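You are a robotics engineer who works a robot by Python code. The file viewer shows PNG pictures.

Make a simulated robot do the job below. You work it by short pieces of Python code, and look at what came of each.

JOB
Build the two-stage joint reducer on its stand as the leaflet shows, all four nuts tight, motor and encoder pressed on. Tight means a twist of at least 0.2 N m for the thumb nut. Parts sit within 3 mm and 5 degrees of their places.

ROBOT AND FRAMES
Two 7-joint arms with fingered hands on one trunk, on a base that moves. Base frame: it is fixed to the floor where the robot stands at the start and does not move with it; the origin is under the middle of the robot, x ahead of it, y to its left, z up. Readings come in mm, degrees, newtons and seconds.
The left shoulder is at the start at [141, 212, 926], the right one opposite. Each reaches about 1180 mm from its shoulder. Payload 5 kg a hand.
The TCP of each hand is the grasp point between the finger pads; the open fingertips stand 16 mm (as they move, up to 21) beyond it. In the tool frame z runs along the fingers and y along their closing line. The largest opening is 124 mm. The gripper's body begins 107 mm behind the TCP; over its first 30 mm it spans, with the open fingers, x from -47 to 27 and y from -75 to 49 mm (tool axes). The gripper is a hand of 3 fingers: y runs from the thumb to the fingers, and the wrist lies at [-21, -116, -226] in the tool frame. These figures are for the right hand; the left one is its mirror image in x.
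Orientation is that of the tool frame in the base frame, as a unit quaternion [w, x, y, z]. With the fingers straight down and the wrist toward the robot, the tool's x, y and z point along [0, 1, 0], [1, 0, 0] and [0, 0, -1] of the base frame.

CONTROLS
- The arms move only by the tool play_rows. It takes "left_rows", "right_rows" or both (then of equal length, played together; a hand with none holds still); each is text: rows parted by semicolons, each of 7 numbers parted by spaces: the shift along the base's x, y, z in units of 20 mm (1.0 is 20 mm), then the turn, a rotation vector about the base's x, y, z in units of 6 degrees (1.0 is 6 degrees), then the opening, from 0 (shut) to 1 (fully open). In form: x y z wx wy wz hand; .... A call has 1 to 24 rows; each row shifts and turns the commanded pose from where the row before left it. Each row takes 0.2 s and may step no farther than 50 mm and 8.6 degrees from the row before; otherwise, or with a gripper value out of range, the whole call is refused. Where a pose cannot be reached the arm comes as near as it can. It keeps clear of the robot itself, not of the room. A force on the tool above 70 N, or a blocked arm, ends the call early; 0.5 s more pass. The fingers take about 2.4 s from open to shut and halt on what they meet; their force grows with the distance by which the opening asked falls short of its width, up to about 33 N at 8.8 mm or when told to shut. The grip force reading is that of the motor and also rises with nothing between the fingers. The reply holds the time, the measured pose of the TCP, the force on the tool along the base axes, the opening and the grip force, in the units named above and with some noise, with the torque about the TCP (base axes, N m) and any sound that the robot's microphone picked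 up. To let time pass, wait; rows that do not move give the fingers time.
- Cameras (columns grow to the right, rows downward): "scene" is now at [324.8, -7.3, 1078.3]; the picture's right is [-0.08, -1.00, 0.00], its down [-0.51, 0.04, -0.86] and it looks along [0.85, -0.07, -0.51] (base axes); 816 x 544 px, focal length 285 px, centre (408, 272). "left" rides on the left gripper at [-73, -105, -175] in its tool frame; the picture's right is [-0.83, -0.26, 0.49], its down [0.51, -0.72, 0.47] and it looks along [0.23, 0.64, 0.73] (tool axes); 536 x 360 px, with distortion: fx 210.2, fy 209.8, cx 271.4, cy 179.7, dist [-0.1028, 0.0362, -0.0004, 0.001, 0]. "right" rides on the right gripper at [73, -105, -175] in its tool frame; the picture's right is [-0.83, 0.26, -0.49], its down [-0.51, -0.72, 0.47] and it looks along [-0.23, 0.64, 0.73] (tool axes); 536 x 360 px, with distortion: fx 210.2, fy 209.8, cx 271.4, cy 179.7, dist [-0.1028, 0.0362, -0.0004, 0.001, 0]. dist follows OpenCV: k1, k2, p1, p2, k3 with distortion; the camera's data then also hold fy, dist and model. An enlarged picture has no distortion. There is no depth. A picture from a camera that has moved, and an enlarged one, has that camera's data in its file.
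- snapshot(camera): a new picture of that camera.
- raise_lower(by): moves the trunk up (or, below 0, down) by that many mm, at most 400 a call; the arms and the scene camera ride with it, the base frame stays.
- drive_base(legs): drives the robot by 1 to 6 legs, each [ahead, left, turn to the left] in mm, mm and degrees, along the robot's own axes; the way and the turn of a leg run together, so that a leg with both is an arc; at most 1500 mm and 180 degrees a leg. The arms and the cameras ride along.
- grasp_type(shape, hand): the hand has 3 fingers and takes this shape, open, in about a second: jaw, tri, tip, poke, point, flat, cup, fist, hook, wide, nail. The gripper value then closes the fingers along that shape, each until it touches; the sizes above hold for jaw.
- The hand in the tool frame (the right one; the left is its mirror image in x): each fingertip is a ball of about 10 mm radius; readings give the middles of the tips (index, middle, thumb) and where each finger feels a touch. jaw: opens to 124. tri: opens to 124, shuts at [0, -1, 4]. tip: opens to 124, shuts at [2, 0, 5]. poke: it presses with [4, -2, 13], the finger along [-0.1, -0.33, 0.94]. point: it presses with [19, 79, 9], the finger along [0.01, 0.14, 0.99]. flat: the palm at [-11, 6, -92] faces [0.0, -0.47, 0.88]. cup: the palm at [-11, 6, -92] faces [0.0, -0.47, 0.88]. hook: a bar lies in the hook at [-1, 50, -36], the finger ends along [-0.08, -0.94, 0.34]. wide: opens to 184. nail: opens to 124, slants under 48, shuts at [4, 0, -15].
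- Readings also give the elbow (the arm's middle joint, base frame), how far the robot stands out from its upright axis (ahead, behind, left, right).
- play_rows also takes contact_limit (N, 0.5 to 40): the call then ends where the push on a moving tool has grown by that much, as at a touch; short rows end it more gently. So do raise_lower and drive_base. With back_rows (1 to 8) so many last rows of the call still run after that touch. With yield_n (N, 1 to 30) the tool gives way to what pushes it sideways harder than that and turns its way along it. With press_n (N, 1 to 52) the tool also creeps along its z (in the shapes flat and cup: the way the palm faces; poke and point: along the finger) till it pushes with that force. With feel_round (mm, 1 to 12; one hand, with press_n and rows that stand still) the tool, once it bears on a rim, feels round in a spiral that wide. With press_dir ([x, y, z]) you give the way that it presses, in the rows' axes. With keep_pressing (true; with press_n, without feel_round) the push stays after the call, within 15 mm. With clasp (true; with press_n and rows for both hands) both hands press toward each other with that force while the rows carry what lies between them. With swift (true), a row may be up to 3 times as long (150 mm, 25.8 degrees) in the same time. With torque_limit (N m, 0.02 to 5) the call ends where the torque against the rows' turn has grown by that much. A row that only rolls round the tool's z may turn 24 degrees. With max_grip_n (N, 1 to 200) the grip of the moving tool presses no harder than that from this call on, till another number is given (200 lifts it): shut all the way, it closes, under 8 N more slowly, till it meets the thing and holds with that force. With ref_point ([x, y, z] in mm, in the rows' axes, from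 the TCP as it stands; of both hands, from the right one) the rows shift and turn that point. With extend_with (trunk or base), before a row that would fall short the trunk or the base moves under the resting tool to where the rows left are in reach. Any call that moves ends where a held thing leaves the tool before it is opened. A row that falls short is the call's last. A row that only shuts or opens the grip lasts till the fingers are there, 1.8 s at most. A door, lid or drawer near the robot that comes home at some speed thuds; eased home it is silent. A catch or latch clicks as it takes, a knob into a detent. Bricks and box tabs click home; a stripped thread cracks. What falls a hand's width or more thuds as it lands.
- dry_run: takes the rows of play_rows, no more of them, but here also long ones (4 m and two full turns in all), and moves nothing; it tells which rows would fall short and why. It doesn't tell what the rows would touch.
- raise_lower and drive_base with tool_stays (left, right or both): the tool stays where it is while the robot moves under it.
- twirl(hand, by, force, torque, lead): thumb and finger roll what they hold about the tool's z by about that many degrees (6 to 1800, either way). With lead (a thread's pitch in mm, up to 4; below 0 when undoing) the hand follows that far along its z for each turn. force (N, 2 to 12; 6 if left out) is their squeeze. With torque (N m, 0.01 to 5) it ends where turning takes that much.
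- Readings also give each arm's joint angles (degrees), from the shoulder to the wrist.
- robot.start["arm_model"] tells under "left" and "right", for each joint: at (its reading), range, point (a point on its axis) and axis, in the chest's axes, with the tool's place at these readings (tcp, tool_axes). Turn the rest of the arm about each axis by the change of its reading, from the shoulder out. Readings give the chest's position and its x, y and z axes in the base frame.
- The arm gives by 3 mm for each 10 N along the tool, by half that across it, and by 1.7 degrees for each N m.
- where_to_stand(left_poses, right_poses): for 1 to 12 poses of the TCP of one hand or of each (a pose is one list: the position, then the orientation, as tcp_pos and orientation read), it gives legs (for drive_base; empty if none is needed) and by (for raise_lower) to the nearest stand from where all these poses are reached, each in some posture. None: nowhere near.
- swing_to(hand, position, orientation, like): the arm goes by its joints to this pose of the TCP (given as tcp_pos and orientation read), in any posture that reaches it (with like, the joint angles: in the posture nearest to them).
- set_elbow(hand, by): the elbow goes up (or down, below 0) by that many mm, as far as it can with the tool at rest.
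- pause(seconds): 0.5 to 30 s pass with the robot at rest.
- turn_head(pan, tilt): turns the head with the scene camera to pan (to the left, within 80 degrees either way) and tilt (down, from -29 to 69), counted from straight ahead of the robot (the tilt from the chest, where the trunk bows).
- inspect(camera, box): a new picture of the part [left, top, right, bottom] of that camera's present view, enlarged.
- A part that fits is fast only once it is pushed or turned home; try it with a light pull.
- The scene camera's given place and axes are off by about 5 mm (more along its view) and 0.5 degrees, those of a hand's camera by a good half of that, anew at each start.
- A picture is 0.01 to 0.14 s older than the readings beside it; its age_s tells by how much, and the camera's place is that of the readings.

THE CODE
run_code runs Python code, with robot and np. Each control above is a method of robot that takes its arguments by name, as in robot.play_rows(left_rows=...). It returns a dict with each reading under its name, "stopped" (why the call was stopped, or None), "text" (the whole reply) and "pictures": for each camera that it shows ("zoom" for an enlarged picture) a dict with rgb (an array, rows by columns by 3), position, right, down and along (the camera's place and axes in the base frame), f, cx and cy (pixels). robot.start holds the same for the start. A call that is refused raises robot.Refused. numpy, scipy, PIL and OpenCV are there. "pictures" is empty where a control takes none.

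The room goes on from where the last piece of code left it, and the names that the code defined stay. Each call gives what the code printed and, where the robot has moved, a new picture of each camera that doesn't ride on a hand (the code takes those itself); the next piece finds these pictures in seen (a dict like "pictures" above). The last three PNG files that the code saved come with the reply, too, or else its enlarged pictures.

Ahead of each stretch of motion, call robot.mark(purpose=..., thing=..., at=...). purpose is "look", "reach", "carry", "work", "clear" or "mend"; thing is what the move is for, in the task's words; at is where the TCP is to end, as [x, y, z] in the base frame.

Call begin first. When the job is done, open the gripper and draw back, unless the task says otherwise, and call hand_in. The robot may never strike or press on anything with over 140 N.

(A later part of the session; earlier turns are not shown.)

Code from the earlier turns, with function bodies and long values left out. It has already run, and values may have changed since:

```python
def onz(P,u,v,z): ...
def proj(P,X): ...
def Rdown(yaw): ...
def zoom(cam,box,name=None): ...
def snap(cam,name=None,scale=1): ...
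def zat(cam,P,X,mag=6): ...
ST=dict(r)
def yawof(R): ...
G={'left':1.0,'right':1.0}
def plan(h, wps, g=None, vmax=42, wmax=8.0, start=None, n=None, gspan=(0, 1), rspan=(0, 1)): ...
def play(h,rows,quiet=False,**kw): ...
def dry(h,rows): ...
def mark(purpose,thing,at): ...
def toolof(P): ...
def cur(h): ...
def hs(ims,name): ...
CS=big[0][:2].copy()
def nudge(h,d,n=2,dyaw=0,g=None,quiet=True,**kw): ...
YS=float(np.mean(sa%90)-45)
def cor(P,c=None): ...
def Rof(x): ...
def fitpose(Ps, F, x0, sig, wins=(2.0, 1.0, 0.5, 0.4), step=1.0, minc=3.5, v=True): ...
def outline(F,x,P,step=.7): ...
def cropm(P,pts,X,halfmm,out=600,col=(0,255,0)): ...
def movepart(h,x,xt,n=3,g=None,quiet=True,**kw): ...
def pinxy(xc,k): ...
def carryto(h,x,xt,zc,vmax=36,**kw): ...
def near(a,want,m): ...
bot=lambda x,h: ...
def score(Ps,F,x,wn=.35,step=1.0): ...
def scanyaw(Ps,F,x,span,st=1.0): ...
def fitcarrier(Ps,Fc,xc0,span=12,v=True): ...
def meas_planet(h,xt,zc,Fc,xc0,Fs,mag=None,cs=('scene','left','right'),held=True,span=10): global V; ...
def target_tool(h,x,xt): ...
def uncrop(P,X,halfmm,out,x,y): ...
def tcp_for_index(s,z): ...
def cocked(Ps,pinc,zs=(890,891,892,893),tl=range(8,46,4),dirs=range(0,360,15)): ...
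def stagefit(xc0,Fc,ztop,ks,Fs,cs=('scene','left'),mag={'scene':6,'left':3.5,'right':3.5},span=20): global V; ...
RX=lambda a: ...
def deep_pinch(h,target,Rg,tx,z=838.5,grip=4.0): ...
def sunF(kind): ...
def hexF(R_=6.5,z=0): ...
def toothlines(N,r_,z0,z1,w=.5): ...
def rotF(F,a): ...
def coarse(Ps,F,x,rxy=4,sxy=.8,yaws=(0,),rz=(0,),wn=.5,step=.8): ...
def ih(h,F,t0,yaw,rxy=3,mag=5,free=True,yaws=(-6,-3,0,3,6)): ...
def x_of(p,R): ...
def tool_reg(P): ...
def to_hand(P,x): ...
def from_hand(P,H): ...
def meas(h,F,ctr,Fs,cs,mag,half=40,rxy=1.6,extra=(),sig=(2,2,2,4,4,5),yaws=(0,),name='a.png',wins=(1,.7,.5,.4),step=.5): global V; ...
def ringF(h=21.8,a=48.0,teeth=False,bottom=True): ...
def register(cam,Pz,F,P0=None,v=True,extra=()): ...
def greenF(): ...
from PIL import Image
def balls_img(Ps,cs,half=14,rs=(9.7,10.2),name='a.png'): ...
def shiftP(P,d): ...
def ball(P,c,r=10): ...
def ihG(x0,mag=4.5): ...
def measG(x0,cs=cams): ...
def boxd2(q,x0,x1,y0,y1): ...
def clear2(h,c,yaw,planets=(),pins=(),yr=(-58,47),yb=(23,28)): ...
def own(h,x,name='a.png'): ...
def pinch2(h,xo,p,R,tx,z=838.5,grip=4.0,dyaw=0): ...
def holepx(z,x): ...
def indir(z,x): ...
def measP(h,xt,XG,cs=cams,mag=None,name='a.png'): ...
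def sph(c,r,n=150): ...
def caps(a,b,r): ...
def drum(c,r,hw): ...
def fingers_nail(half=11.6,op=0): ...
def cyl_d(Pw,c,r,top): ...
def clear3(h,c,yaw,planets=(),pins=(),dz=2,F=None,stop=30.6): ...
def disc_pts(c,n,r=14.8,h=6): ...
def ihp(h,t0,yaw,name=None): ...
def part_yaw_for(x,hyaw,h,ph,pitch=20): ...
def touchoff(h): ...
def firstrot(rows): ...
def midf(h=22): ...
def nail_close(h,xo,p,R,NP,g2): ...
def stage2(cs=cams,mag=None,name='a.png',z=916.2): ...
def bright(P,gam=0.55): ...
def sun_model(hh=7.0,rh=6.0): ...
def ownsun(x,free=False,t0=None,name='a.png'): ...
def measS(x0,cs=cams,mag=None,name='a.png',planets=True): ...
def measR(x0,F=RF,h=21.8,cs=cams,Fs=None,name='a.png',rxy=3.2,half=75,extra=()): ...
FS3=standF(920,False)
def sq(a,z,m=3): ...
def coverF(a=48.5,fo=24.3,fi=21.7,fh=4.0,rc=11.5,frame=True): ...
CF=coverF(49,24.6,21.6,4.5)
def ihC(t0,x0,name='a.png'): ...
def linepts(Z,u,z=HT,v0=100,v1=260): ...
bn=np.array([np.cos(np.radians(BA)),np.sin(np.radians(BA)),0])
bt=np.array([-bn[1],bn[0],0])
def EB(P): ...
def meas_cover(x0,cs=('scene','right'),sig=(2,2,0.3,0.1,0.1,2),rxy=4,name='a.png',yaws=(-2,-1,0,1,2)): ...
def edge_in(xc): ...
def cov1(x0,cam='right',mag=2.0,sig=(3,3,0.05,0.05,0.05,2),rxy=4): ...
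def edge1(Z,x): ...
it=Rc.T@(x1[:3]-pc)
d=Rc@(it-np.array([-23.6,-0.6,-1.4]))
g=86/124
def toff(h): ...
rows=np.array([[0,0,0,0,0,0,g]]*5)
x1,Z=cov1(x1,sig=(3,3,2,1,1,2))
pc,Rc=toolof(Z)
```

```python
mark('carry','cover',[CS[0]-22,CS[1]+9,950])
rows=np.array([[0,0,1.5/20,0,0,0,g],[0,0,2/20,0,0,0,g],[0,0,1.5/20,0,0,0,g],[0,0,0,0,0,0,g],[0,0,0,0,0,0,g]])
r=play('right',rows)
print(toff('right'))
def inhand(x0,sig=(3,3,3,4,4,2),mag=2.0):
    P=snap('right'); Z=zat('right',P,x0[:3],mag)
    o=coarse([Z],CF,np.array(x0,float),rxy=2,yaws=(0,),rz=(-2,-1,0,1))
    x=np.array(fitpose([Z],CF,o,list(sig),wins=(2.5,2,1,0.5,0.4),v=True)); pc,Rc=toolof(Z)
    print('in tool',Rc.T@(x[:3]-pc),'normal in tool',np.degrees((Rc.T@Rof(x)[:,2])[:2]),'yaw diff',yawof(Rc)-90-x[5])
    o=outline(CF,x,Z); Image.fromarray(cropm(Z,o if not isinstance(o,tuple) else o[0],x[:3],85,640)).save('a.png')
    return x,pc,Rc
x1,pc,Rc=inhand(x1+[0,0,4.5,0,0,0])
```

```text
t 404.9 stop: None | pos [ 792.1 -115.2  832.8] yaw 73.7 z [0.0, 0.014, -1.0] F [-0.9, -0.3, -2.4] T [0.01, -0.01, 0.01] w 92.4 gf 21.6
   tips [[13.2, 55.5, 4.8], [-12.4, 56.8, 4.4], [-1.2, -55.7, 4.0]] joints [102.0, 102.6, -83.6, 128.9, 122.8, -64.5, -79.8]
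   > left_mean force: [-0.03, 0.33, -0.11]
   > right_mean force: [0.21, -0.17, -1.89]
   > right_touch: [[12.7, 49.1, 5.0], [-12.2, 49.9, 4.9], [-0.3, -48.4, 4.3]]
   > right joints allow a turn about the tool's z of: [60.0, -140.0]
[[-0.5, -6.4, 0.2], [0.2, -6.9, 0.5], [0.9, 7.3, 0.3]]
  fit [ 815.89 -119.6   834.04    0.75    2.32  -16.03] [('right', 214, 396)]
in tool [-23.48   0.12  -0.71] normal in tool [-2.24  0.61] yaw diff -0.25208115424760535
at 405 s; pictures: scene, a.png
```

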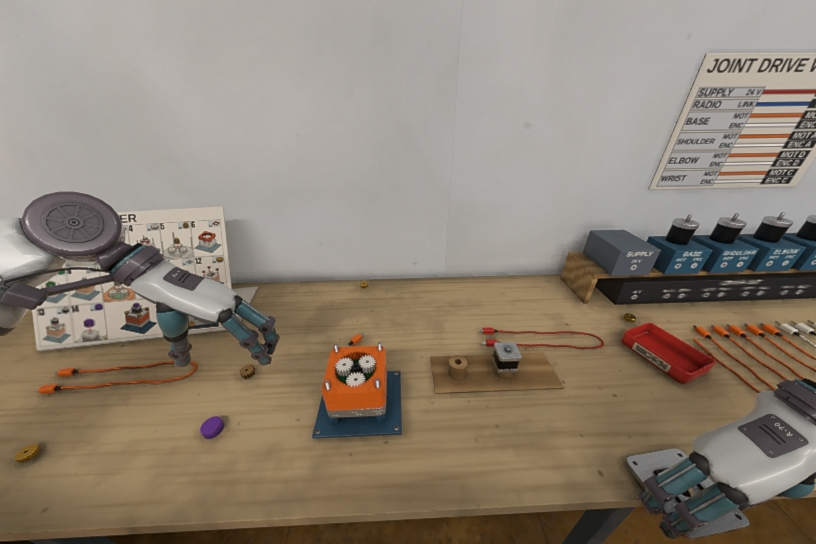

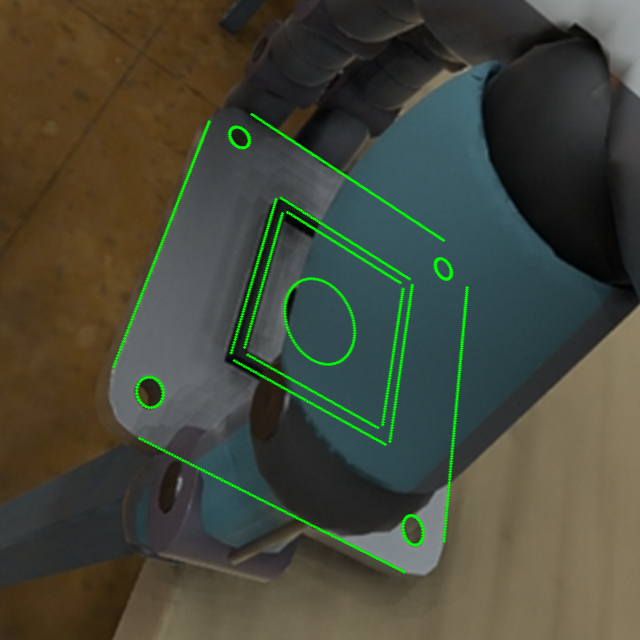

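```python
p,R=cur('right')
tgt=p+75*bn+25*bt+[0,0,24]
rows=plan('right',[(p+[0,0,14],R),(p+12*bn+[0,0,20],R),(tgt,R)],vmax=20)
print(np.round(np.cumsum(rows[:,:3],0)*20,1))
r=play('right',rows)
print(toff('right'))
x1,pc,Rc=inhand(x1+np.append(tgt-p,[0,0,0]))
```

```text
[[ 0.   0.   6.2]
 [ 3.8 -2.1 17.7]
 [21.2 -4.7 21.3]
 [38.3 -4.9 22.8]
 [56.6 -5.  23.7]
 [73.1 -5.1 24. ]
 [78.9 -5.1 24. ]]
t 406.8 stop: None | pos [ 870.3 -121.5  858.2] yaw 73.7 z [-0.002, 0.014, -1.0] F [-0.4, 0.1, -3.4] T [-0.02, 0.01, 0.01] w 92.0 gf 21.6
   tips [[11.9, 55.6, 5.3], [-12.4, 56.8, 4.4], [0.0, -56.1, 3.4]] joints [104.0, 92.9, -78.2, 122.9, 122.6, -68.3, -72.5]
   > right_touch: [[11.5, 49.3, 3.9], [-11.7, 50.3, 4.5], [0.1, -47.5, 3.8]]
   > right joints allow a turn about the tool's z of: [80.0, -140.0]
[[-0.4, -6.3, -1.4], [0.7, -6.5, 0.1], [0.1, 8.6, 0.4]]
  fit [ 894.59 -126.95  857.74    0.75    2.18  -16.36] [('right', 206, 406)]
in tool [-23.15   0.09  -0.52] normal in tool [-2.11  0.61] yaw diff 0.0171677832152497
at 407 s; pictures: scene, a.png
```

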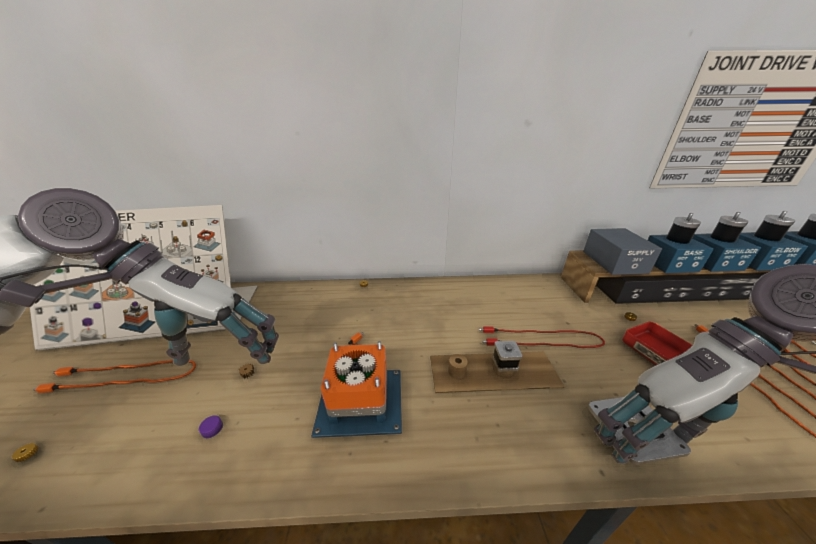

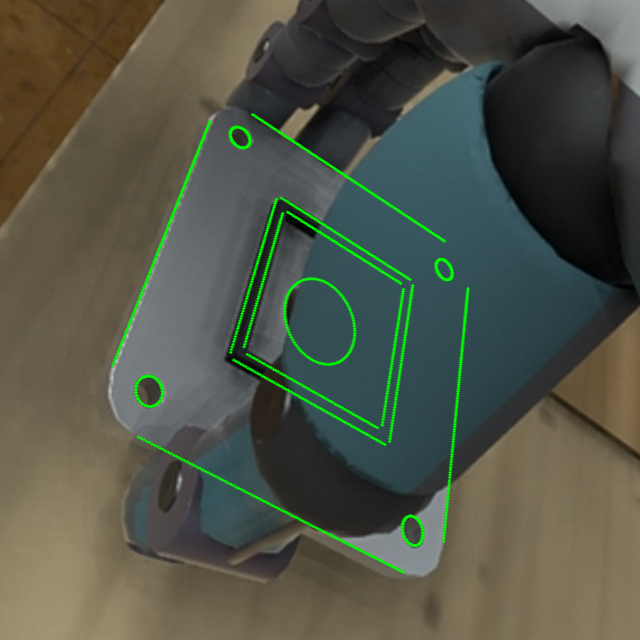

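```python
xt=np.array([CS[0],CS[1],951.5,0,0,YS])
pt,Rt=target_tool('right',x1,xt)
p,R=cur('right'); print(pt,yawof(Rt))
mark('carry','cover',pt)
dv=pt-p; dv[2]=0
wps=[(p+0.22*dv+[12,-6,60],R),(p+0.6*dv+[15,-8,0]+[0,0,pt[2]+10-p[2]],Rt),(pt-0.04*dv+[0,0,12],Rt),(pt,Rt)]
rows=plan('right',wps,vmax=32,rspan=(0.1,0.8))
print(np.round(np.cumsum(rows[:,:3],0)*20+p,1)); ok=dry('right',rows); print(ok,len(rows))
if ok is True and len(rows)<=24:
    r=play('right',rows)
    print(toff('right'))
    x1,pc,Rc=inhand(xt)
```

```text
[1121.98  261.69  950.12] 67.83594242852136
[[ 874.  -118.8  859.1]
 [ 879.  -113.5  864.4]
 [ 887.3 -104.5  873. ]
 [ 898.8  -91.5  884.6]
 [ 913.6  -74.3  898.2]
 [ 930.7  -53.4  911.7]
 [ 947.7  -31.4  922.4]
 [ 965.    -8.2  932.5]
 [ 982.3   16.   942. ]
 [ 999.4   41.   950.2]
 [1016.1   66.5  956.3]
 [1032.1   92.3  959.7]
 [1047.2  118.7  960.6]
 [1061.6  146.8  961.1]
 [1075.5  175.5  961.6]
 [1089.   203.5  961.9]
 [1100.7  226.4  962.1]
 [1110.   243.   962.1]
 [1116.6  253.7  958.3]
 [1120.6  259.7  952.1]
 [1122.   261.7  950.1]]
True 21
t 411.3 stop: None | pos [1120.5  260.7  950. ] yaw 68.0 z [0.037, -0.007, -0.999] F [-0.7, -0.3, -2.2] T [0.04, 0.07, 0.01] w 92.7 gf 22.1
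   tips [[11.9, 55.6, 5.3], [-12.4, 56.8, 4.4], [0.0, -56.1, 3.4]] joints [119.2, 38.9, -78.8, 121.0, 93.2, -61.5, -7.0]
   > right_touch: [[11.7, 49.5, 5.7], [-12.1, 49.9, 4.9], [0.3, -47.8, 3.7]]
   > right joints allow a turn about the tool's z of: [160.0, -180.0]
[[-0.2, -6.1, 0.4], [0.3, -6.9, 0.5], [0.3, 8.3, 0.3]]
  fit [1144.07  253.49  950.3     0.13    0.92  -22.14] [('right', 191, 398)]
in tool [-23.24   0.08  -0.15] normal in tool [-2.99  0.66] yaw diff 0.036811925236175824
at 411 s; pictures: scene, a.png
```

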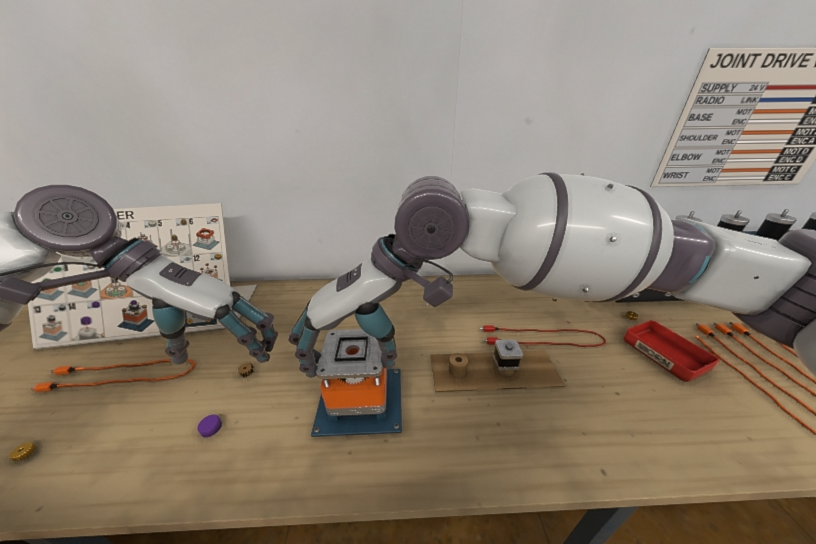

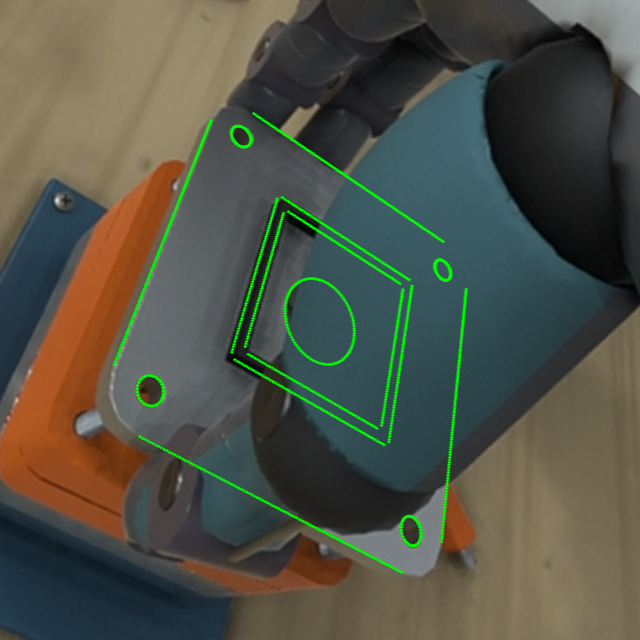

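```python
o=measR(x1,F=CF,h=7.1,Fs=FS3)
print(o if not isinstance(o,tuple) else o[0]); print(CS,YS)
```

```text
reg scene [ 0.81 -0.23 -0.68  0.01 -0.   -0.04] screws [0.06, 0.04, 0.04] edges [(34, 49)]
  reg left [ 1.39 -0.58  2.32  0.02 -0.06 -0.01] screws [0.08, 0.07] edges [(24, 83)]
  reg right [-0.02  0.94  2.22 -0.02  0.04 -0.01] screws [0.01, 0.06, 0.05] edges [(28, 46)]
  fit [1143.65  253.89  953.04    0.23    0.96  -22.28] [('scene', 337, 613), ('left', 232, 452), ('right', 187, 336)]
part [1143.65  253.89  953.04    0.23    0.96  -22.28] bottom [1143.53  253.92  945.94] off [0.12 0.88] dyaw -0.07151497013673946
[1143.65  253.89  953.04    0.23    0.96  -22.28]
[1143.41  253.04] -22.2079035506287
at 411 s; pictures: a.png
```

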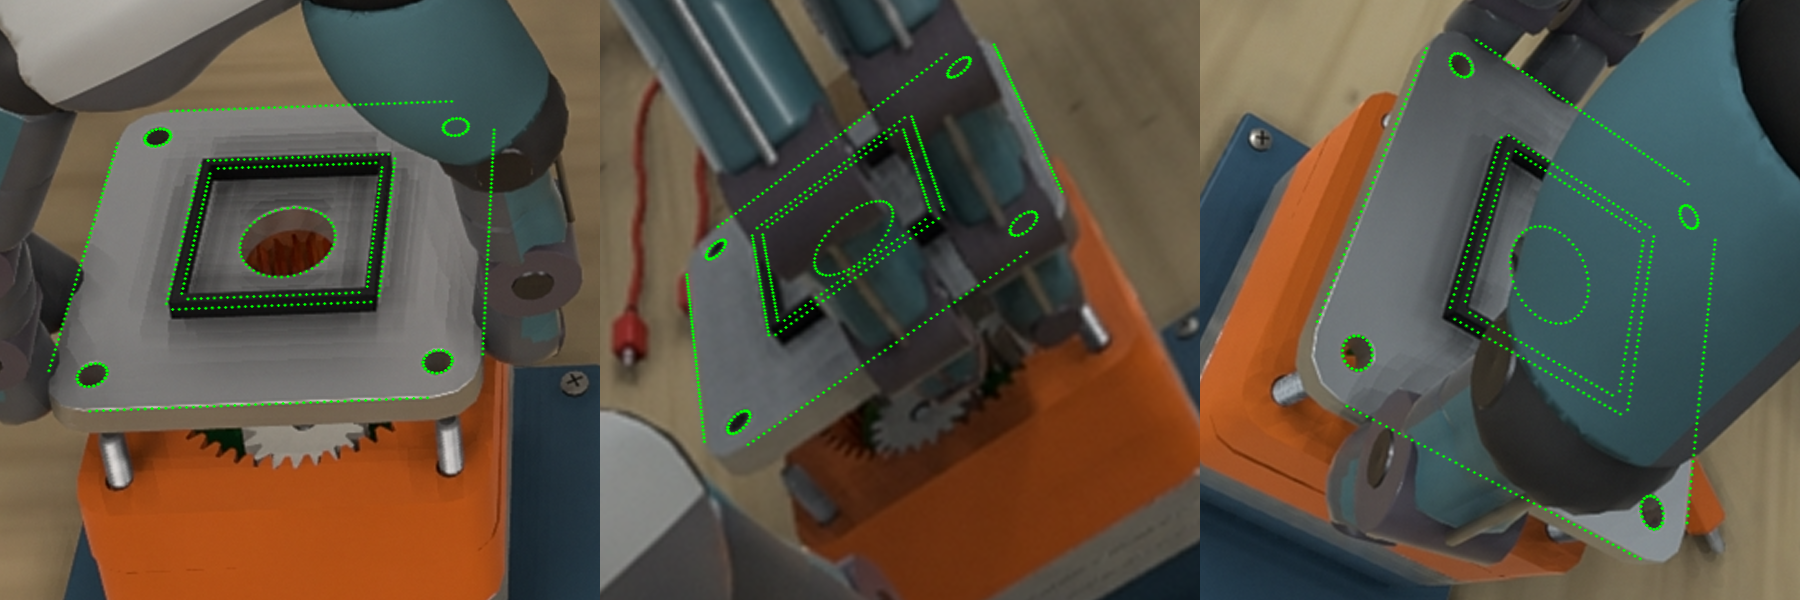

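```python
x=np.array(o if not isinstance(o,tuple) else o[0])
xt=np.array([CS[0],CS[1],934.5+7.1+3.0,0,-0.1,YS])
r=movepart('right',x,xt,n=3,quiet=False)
o=measR(xt,F=CF,h=7.1,Fs=FS3); x=np.array(o if not isinstance(o,tuple) else o[0])
```

```text
t 412.4 stop: None | pos [1121.9  260.3  941.3] yaw 67.9 z [0.055, -0.009, -0.998] F [-0.5, -0.1, -2.7] T [0.03, 0.04, -0.02] w 92.7 gf 21.8
   tips [[11.9, 55.6, 5.3], [-12.4, 56.8, 4.4], [0.0, -56.1, 3.4]] joints [118.4, 39.2, -79.2, 121.7, 91.3, -60.6, -6.9]
   > right_touch: [[12.4, 50.1, 5.2], [-12.2, 50.1, 5.8], [-0.8, -48.1, 3.6]]
   > right joints allow a turn about the tool's z of: [170.0, -180.0]
  reg scene [ 0.47 -0.4  -0.48  0.02 -0.01 -0.06] screws [0.03, 0.01, 0.01] edges [(17, 34)]
  reg left [ 1.09 -0.83  1.96  0.   -0.07 -0.02] screws [0.05, 0.05] edges [(14, 61)]
  reg right [ 0.36 -0.05  1.48  0.04  0.01 -0.04] screws [0.05, 0.07, 0.05] edges [(15, 31)]
  fit [1143.44  254.89  944.11    0.25   -0.03  -22.25] [('scene', 310, 621), ('left', 221, 522), ('right', 158, 336)]
part [1143.44  254.89  944.11    0.25   -0.03  -22.25] bottom [1143.44  254.92  937.01] off [0.03 1.88] dyaw -0.046017060716032177
at 412 s; pictures: scene, a.png
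```

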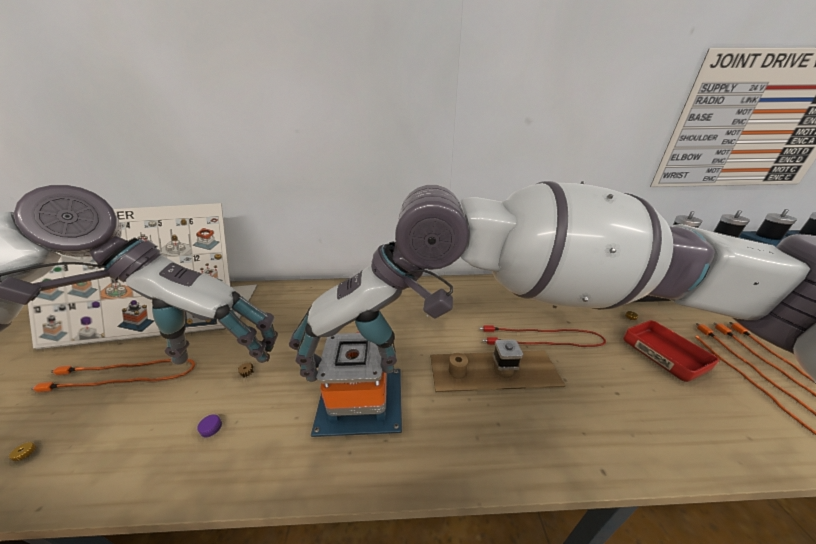

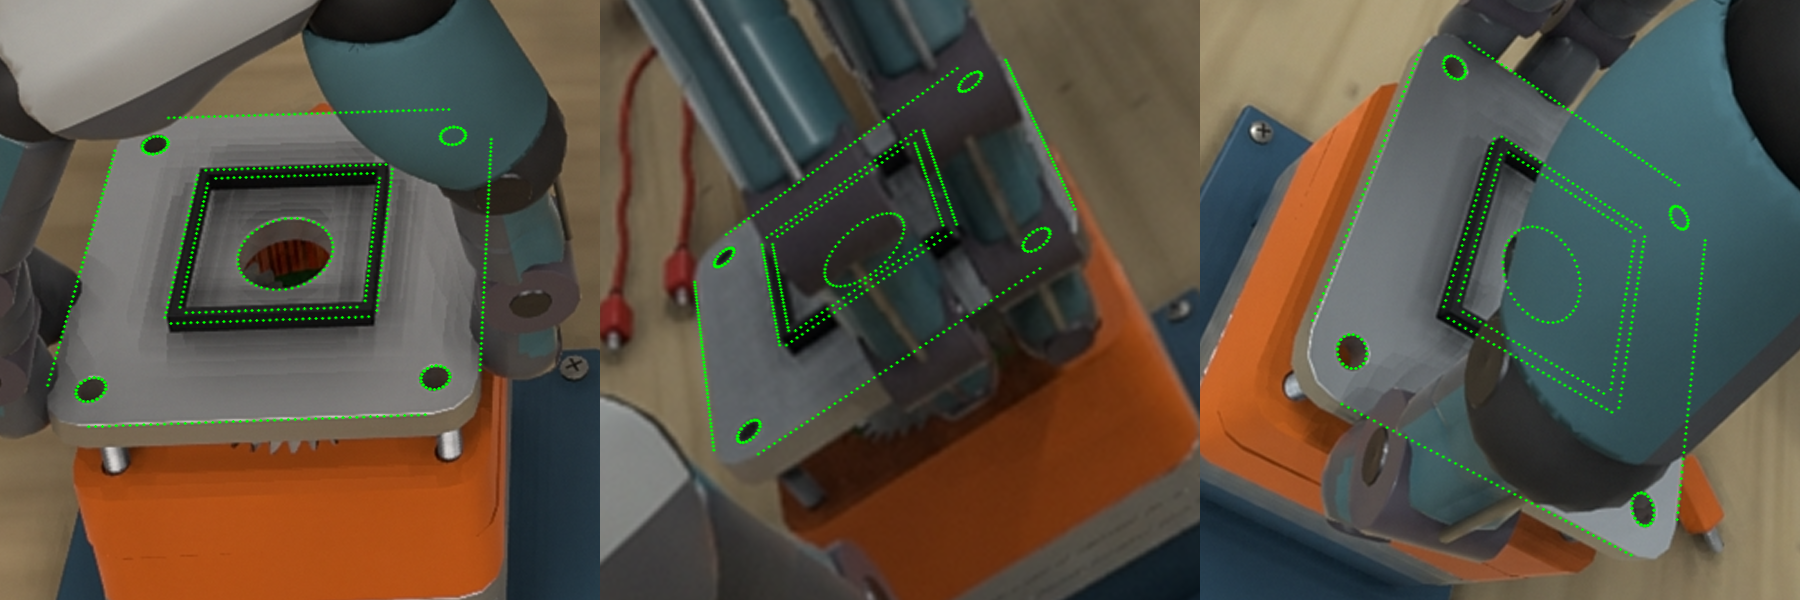

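```python
r=nudge('right',[0,-1.7,-1.0],n=2)
o=measR(x+[0,-1.7,-1,0,0,0],F=CF,h=7.1,Fs=FS3); x=np.array(o if not isinstance(o,tuple) else o[0])
```

```text
reg scene [ 0.64 -0.2  -0.58  0.01 -0.01 -0.04] screws [0.04, 0.03, 0.03] edges [(7, 25)]
  reg left [ 1.15 -0.56  2.02 -0.   -0.06 -0.  ] screws [0.04, 0.04] edges [(13, 58)]
  reg right [ 0.97  1.41  0.61 -0.01  0.02  0.01] screws [0.03, 0.02, 0.01] edges [(3, 12)]
  fit [1143.32  252.43  943.14    0.29   -0.01  -22.28] [('scene', 311, 630), ('left', 271, 540), ('right', 171, 345)]
part [1143.32  252.43  943.14    0.29   -0.01  -22.28] bottom [1143.32  252.47  936.04] off [-0.09 -0.57] dyaw -0.07238276676796929
at 413 s; pictures: scene, a.png
```

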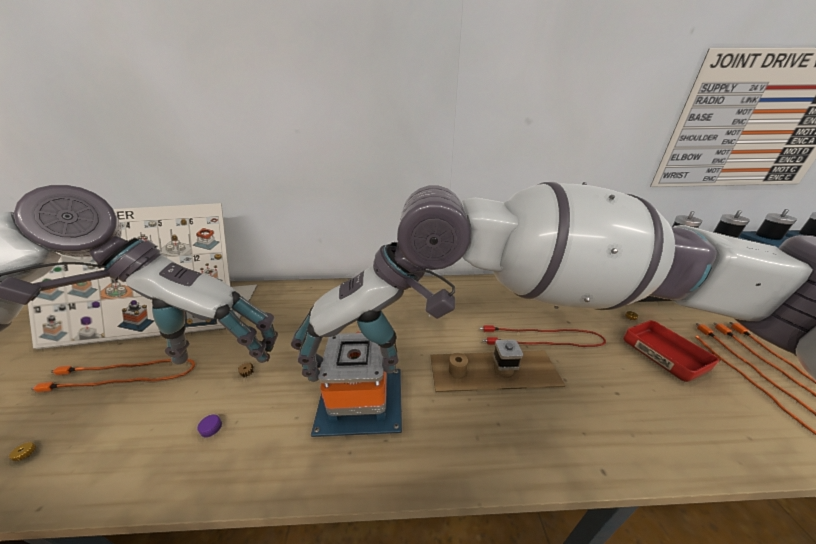

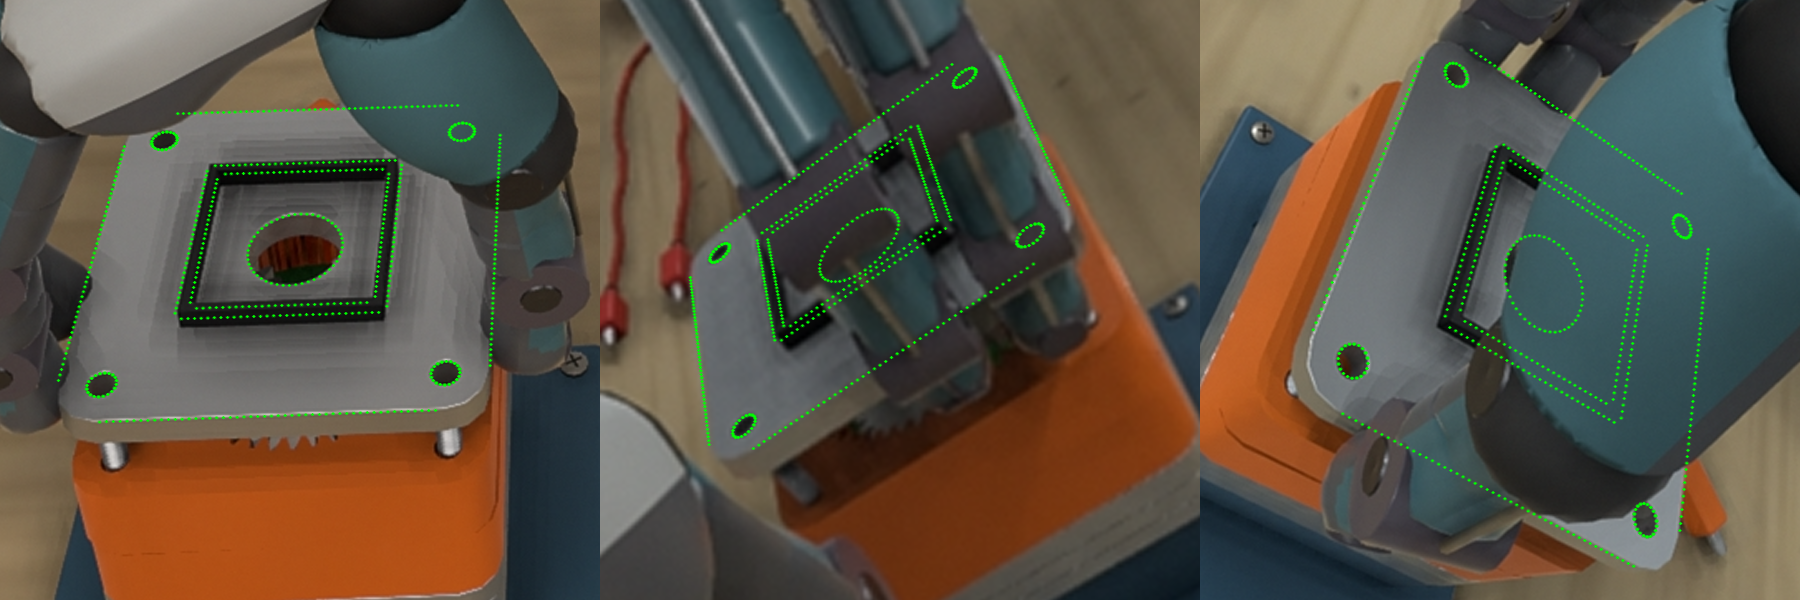

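```python
g=G['right']
rows=np.zeros((4,7)); rows[:,6]=g; rows[0,:3]=np.array([0.05,0.35,-1.0])/20; rows[1:,2]=-2/20
r=play('right',rows,contact_limit=3.5)
o=measR(x+[0,0.4,-6.5,0,0,0],F=CF,h=7.1,Fs=FS3); x=np.array(o if not isinstance(o,tuple) else o[0]); print(toff('right'))
```

```text
t 414.3 stop: None | pos [1120.8  260.   933.7] yaw 67.9 z [0.055, -0.009, -0.998] F [-0.6, -0.9, -2.1] T [0.0, 0.07, 0.02] w 92.7 gf 21.8
   tips [[11.9, 55.6, 5.3], [-12.4, 56.8, 4.4], [0.0, -56.1, 3.4]] joints [118.0, 39.4, -80.1, 121.7, 90.7, -59.8, -7.2]
   > right_touch: [[12.2, 49.8, 4.5], [-12.0, 49.8, 5.0], [0.6, -48.3, 4.7]]
   > right joints allow a turn about the tool's z of: [170.0, -180.0]
  reg scene [ 0.57 -0.21 -0.55  0.01 -0.01 -0.05] screws [0.05, 0.03, 0.02] edges [(5, 12)]
  reg left [ 1.28 -0.63  2.28  0.02 -0.05  0.  ] screws [0.08, 0.06] edges [(3, 26)]
  reg right [ 0.77 -0.07  2.19  0.    0.01 -0.03] screws [0.01, 0.02, 0.02] edges [(4, 8)]
  fit [1143.73  253.06  936.49    0.3     0.22  -22.31] [('scene', 320, 607), ('left', 285, 581), ('right', 164, 347)]
part [1143.73  253.06  936.49    0.3     0.22  -22.31] bottom [1143.7   253.1   929.39] off [0.29 0.06] dyaw -0.10091195507822448
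[[0.3, -5.8, -0.8], [0.4, -7.0, 0.6], [0.6, 7.8, 1.3]]
at 414 s; pictures: scene, a.png
```

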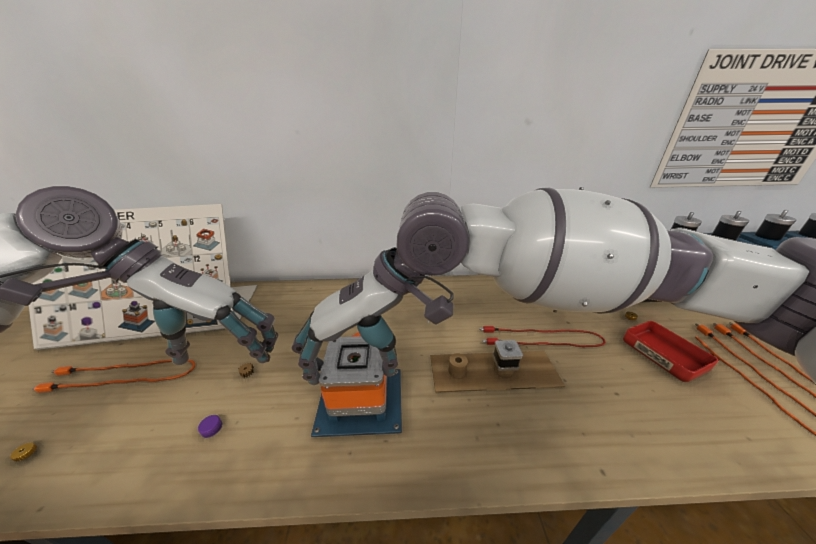

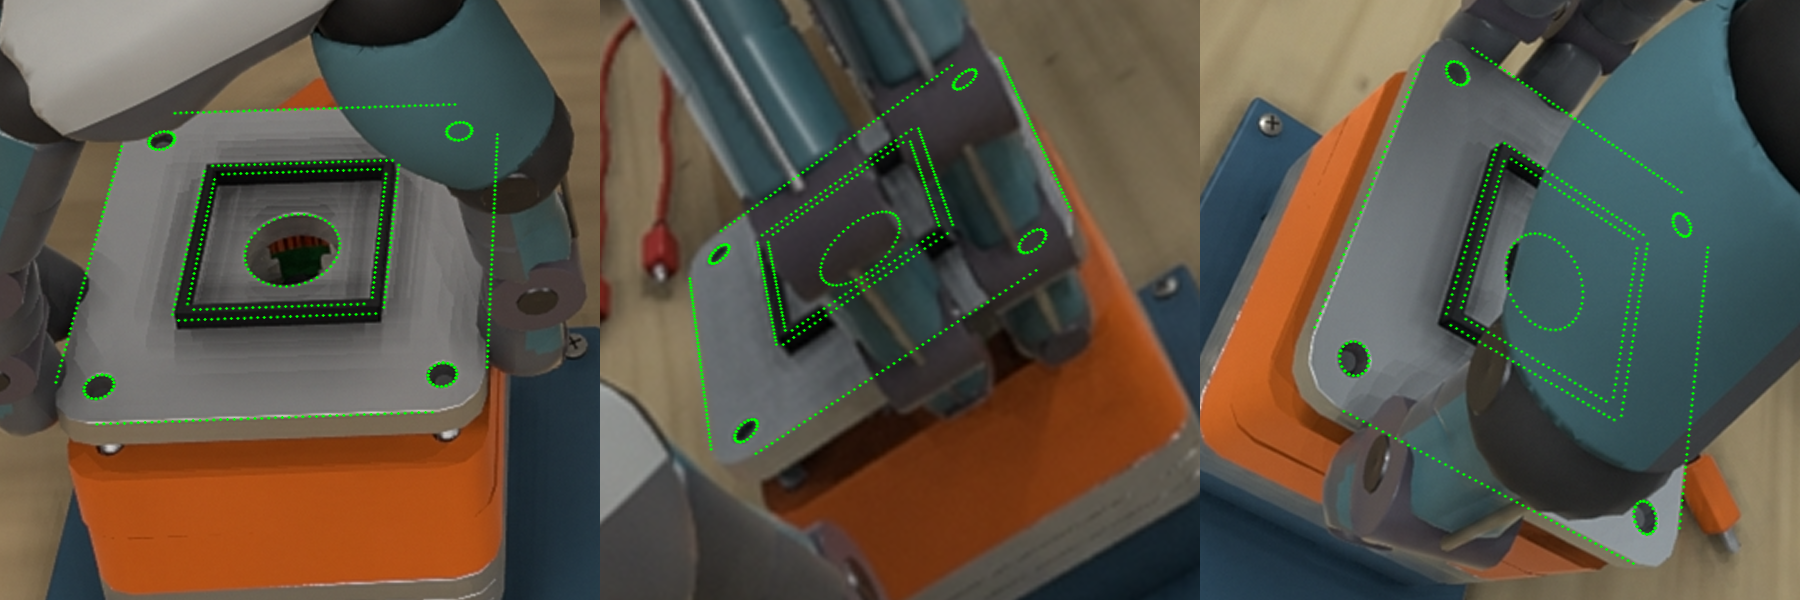

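```python
rows=np.zeros((5,7)); rows[:,6]=g; rows[:,2]=np.array([-3.5,-3.5,-2.5,-2,-1.5])/20
r=play('right',rows,contact_limit=5)
o=measR(x+[0,0,-11.3,0,0,0],F=CF,h=7.1,Fs=FS3); x=np.array(o if not isinstance(o,tuple) else o[0]); print(toff('right'))
```

```text
t 415.7 stop: None | pos [1120.6  260.7  921.6] yaw 67.9 z [0.055, -0.009, -0.998] F [0.3, 0.4, 2.2] T [-0.08, 0.07, -0.02] w 91.6 gf 21.5
   tips [[11.9, 55.6, 5.3], [-12.4, 56.8, 4.4], [0.0, -56.1, 3.4]] joints [117.0, 39.4, -80.5, 121.8, 89.5, -59.3, -7.3]
   > right_touch: [[11.7, 49.8, 4.8], [-11.9, 49.9, 5.0], [0.1, -48.5, 4.4]]
   > right joints allow a turn about the tool's z of: [180.0, -180.0]
  reg scene [ 0.74  0.02 -0.68 -0.01 -0.01 -0.05] screws [0.04, 0.08] edges [(14, 30)]
  reg left [ 2.31 -0.6   2.71  0.09  0.09 -0.02] screws [0.13, 0.12] edges [(17, 53)]
  reg right [-0.18  0.77  0.75  0.06  0.06  0.02] screws [0.01, 0.03, 0.02] edges [(23, 59)]
  fit [1144.35  253.28  924.82   -0.46    0.15  -22.41] [('scene', 271, 578), ('left', 265, 614), ('right', 107, 358)]
part [1144.35  253.28  924.82   -0.46    0.15  -22.41] bottom [1144.33  253.22  917.72] off [0.92 0.18] dyaw -0.20709185289386411
[[-0.2, -5.8, -0.5], [0.5, -6.9, 0.6], [0.1, 7.6, 1.0]]
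at 416 s; pictures: scene, a.png
```

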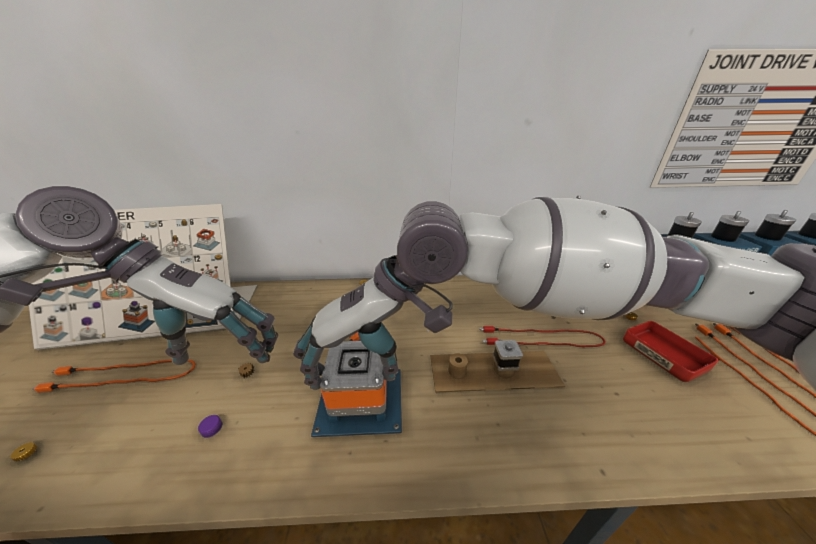

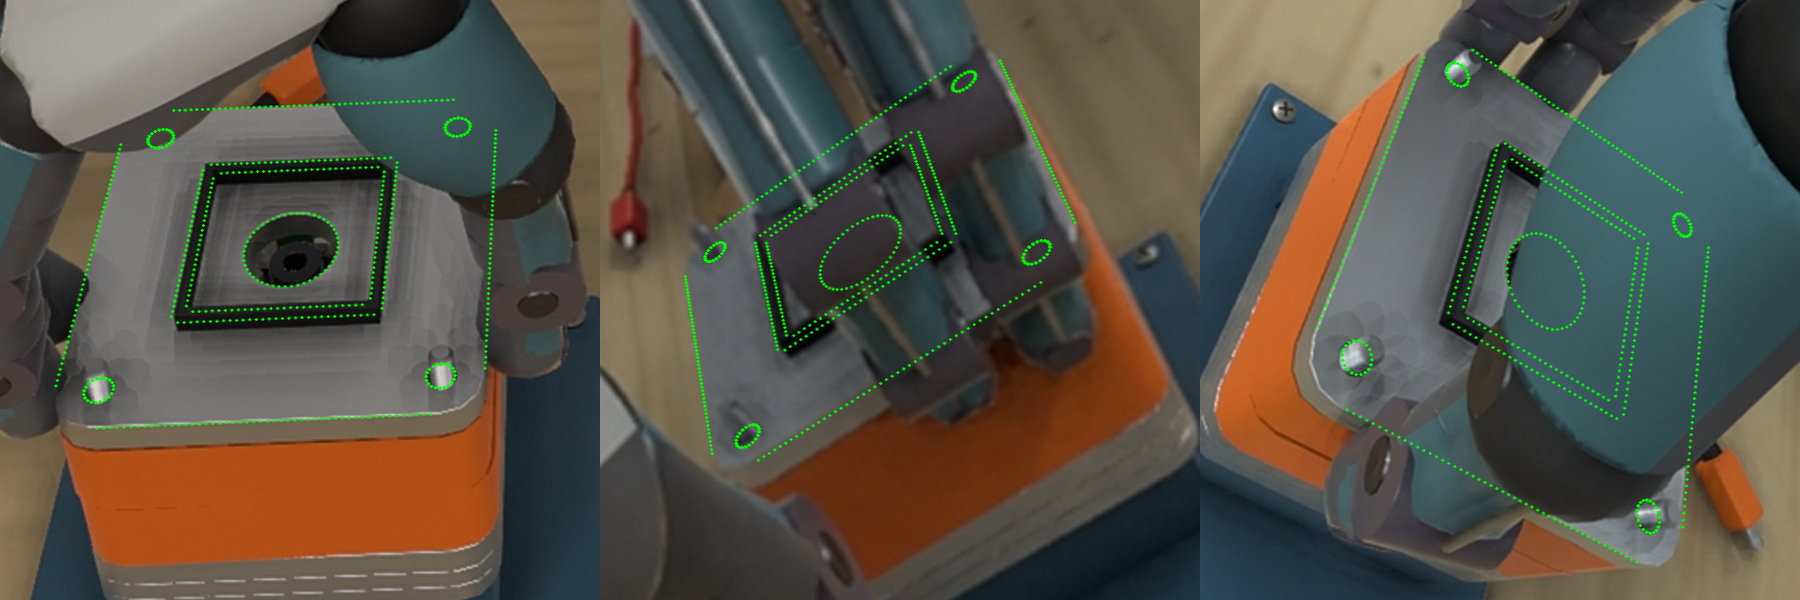

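```python
P=snap('scene')
Za=zat('scene',P,np.array([1273,759,830]),6); Zb=zat('scene',P,np.array([1511,134,830]),6)
Pl=snap('left'); Pr=snap('right')
hs([Pl['rgb'],Pr['rgb']],'a.png')
Zc=zoom('scene',[30,205,236,345])
Image.fromarray(Za['rgb']).save('b.png'); Image.fromarray(Zc['rgb']).save('c.png')
```

```text
at 416 s; pictures: a.png, b.png, c.png
```

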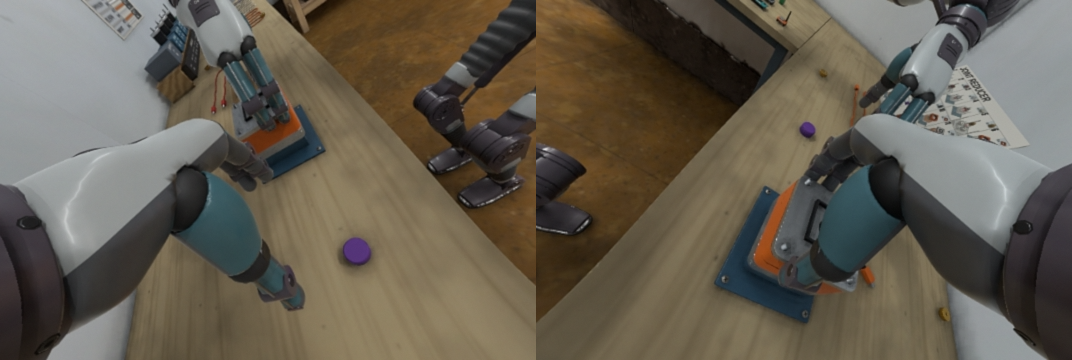

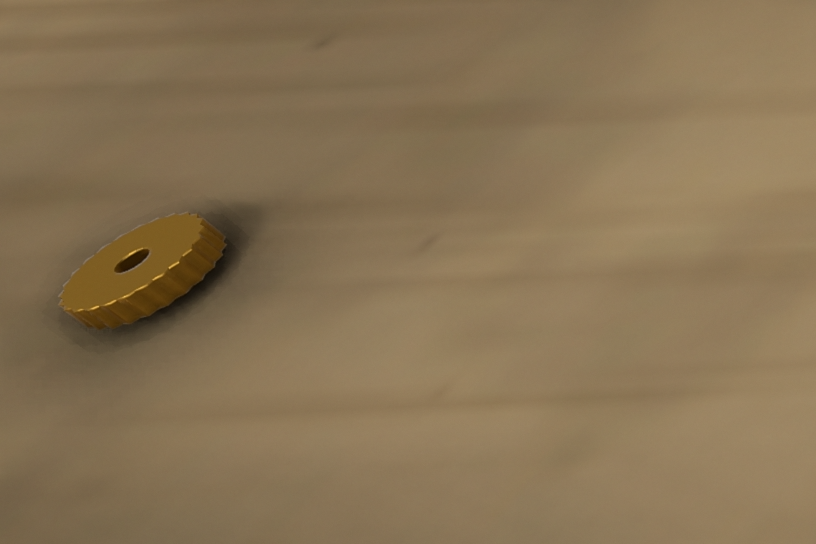

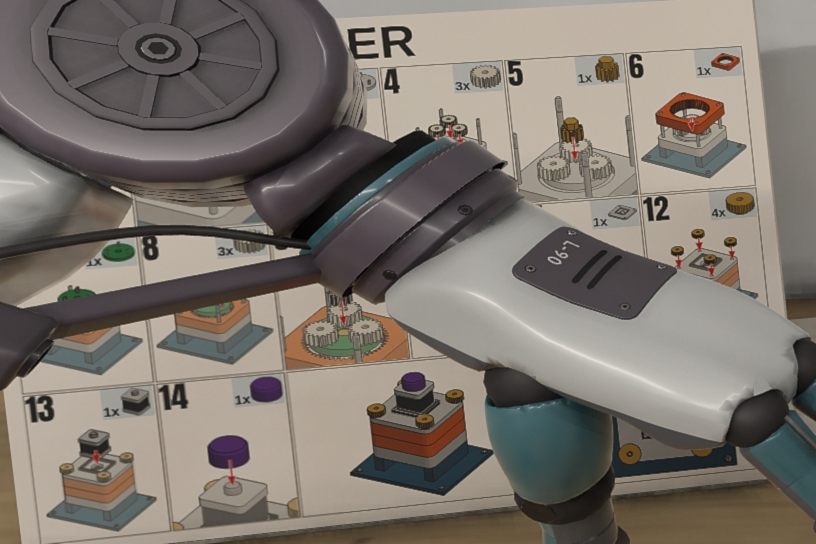

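```python
nutL=onz(cor(Za),132,260,836.0); print(nutL)
Zr=zat('right',Pr,nutL,6); Image.fromarray(Zr['rgb']).save('a.png'); print(proj(cor(Zr),nutL))
nut4=np.array([1080.5,-428,836.])
def nailpose(h,X,yaw,dz=0,tilt=-2.6):
    Rg=Rdown(yaw)@RX(tilt); NP=np.array([3.2,-3.0,-21.0]) if h=='right' else np.array([-3.6,-4.0,-21.7])
    return X-Rg@NP+[0,0,dz],Rg
pl,Rl=nailpose('left',nutL,-67,70); pr,Rr=nailpose('right',nut4,55,75)
print(pl,pr)
p,R=cur('right'); pL,RL=cur('left')
wr=[(p+[0,0,32],R),(p+[10,-50,55],R),(np.array([1100,-120,975]),Rr),(pr+[0,30,25],Rr),(pr,Rr)]
rr=plan('right',wr,vmax=46,rspan=(0.2,0.8)); print(len(rr),dry('right',rr))
lr=plan('left',[(pL+[15,120,0],RL),(pl,Rl)],n=len(rr)); print(len(lr),dry('left',lr))
```

```text
[1272.89  759.28  836.  ]
[266.06 185.35]
[1278.15  756.1   884.5 ] [1085.39 -426.6   890.16]
23 True
23 True
at 416 s; pictures: scene, a.png
```

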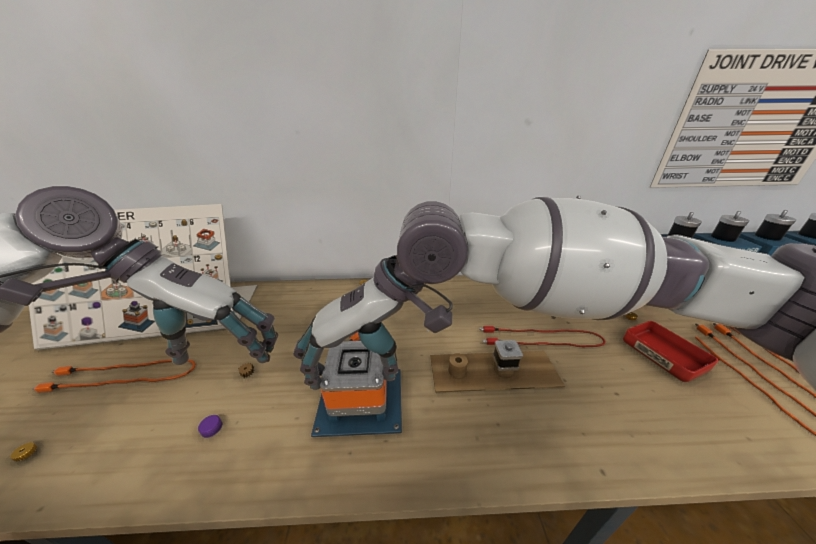

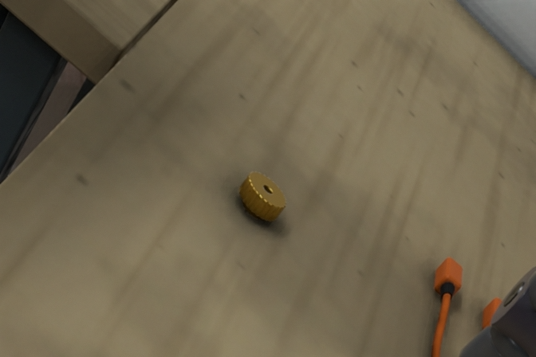

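```python
P=snap('scene'); print('black box front',EB(onz(cor(P),612,303,823)),'shelf foot',EB(onz(cor(P),588,301,823)),'nut4',EB(nut4),'nutB',EB([1511,134,836]))
mark('clear','cover',cur('right')[0]+[0,0,32])
rows=np.array([[0,0,0,0,0,0,106/124]])
r=play('right',rows,max_grip_n=200)
p,R=cur('right')
wr=[(p+[0,0,32],R),(p+[10,-50,55],R),(np.array([1100,-120,975]),Rr),(pr+[0,30,25],Rr),(pr,Rr)]
rr=plan('right',wr,vmax=46,rspan=(0.2,0.8)); pL,RL=cur('left')
lr=plan('left',[(pL+[15,120,0],RL),(pl,Rl)],n=len(rr))
print(np.round(np.cumsum(rr[:,:3],0)*20+p,0)[:8])
o=measR(x,F=CF,h=7.1,Fs=FS3)
```

```text
black box front [ 431.61 -186.98  823.  ] shelf foot [ 443.71 -127.81  823.  ] nut4 [ 367.19 -190.43  836.  ] nutB [554.62 492.24 836.  ]
t 416.8 stop: None | pos [1121.7  258.5  921.2] yaw 67.9 z [0.055, -0.009, -0.998] F [-0.5, 0.0, -0.5] T [-0.01, -0.02, 0.0] w 107.6 gf 0.0
   tips [[12.5, 64.1, 4.7], [-12.3, 64.3, 4.7], [0.1, -64.2, 5.0]] joints [116.9, 39.6, -80.6, 121.9, 89.4, -59.2, -7.4]
   > left_mean force: [-0.03, 0.26, 0.08]
   > right_mean force: [-0.52, 0.36, 0.64]
   > right joints allow a turn about the tool's z of: [180.0, -180.0]
[[1122.  259.  925.]
 [1122.  259.  938.]
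 [1122.  259.  953.]
 [1127.  241.  968.]
 [1132.  204.  975.]
 [1131.  166.  975.]
 [1128.  123.  975.]
 [1123.   81.  975.]]
  reg scene [ 0.54 -0.33 -0.56  0.02 -0.01 -0.04] screws [0.04, 0.03] edges [(11, 40)]
  reg left [ 2.05 -0.14  3.15  0.09  0.05  0.  ] screws [0.17, 0.14] edges [(27, 59)]
  reg right [ 0.18  1.75  1.11  0.07  0.01 -0.07] screws [0.04, 0.07, 0.02] edges [(18, 56)]
  fit [1144.13  253.18  925.17   -0.48   -0.04  -22.37] [('scene', 256, 598), ('left', 236, 602), ('right', 127, 342)]
part [1144.13  253.18  925.17   -0.48   -0.04  -22.37] bottom [1144.14  253.12  918.07] off [0.72 0.08] dyaw -0.1612944558697187
at 417 s; pictures: scene, a.png
```

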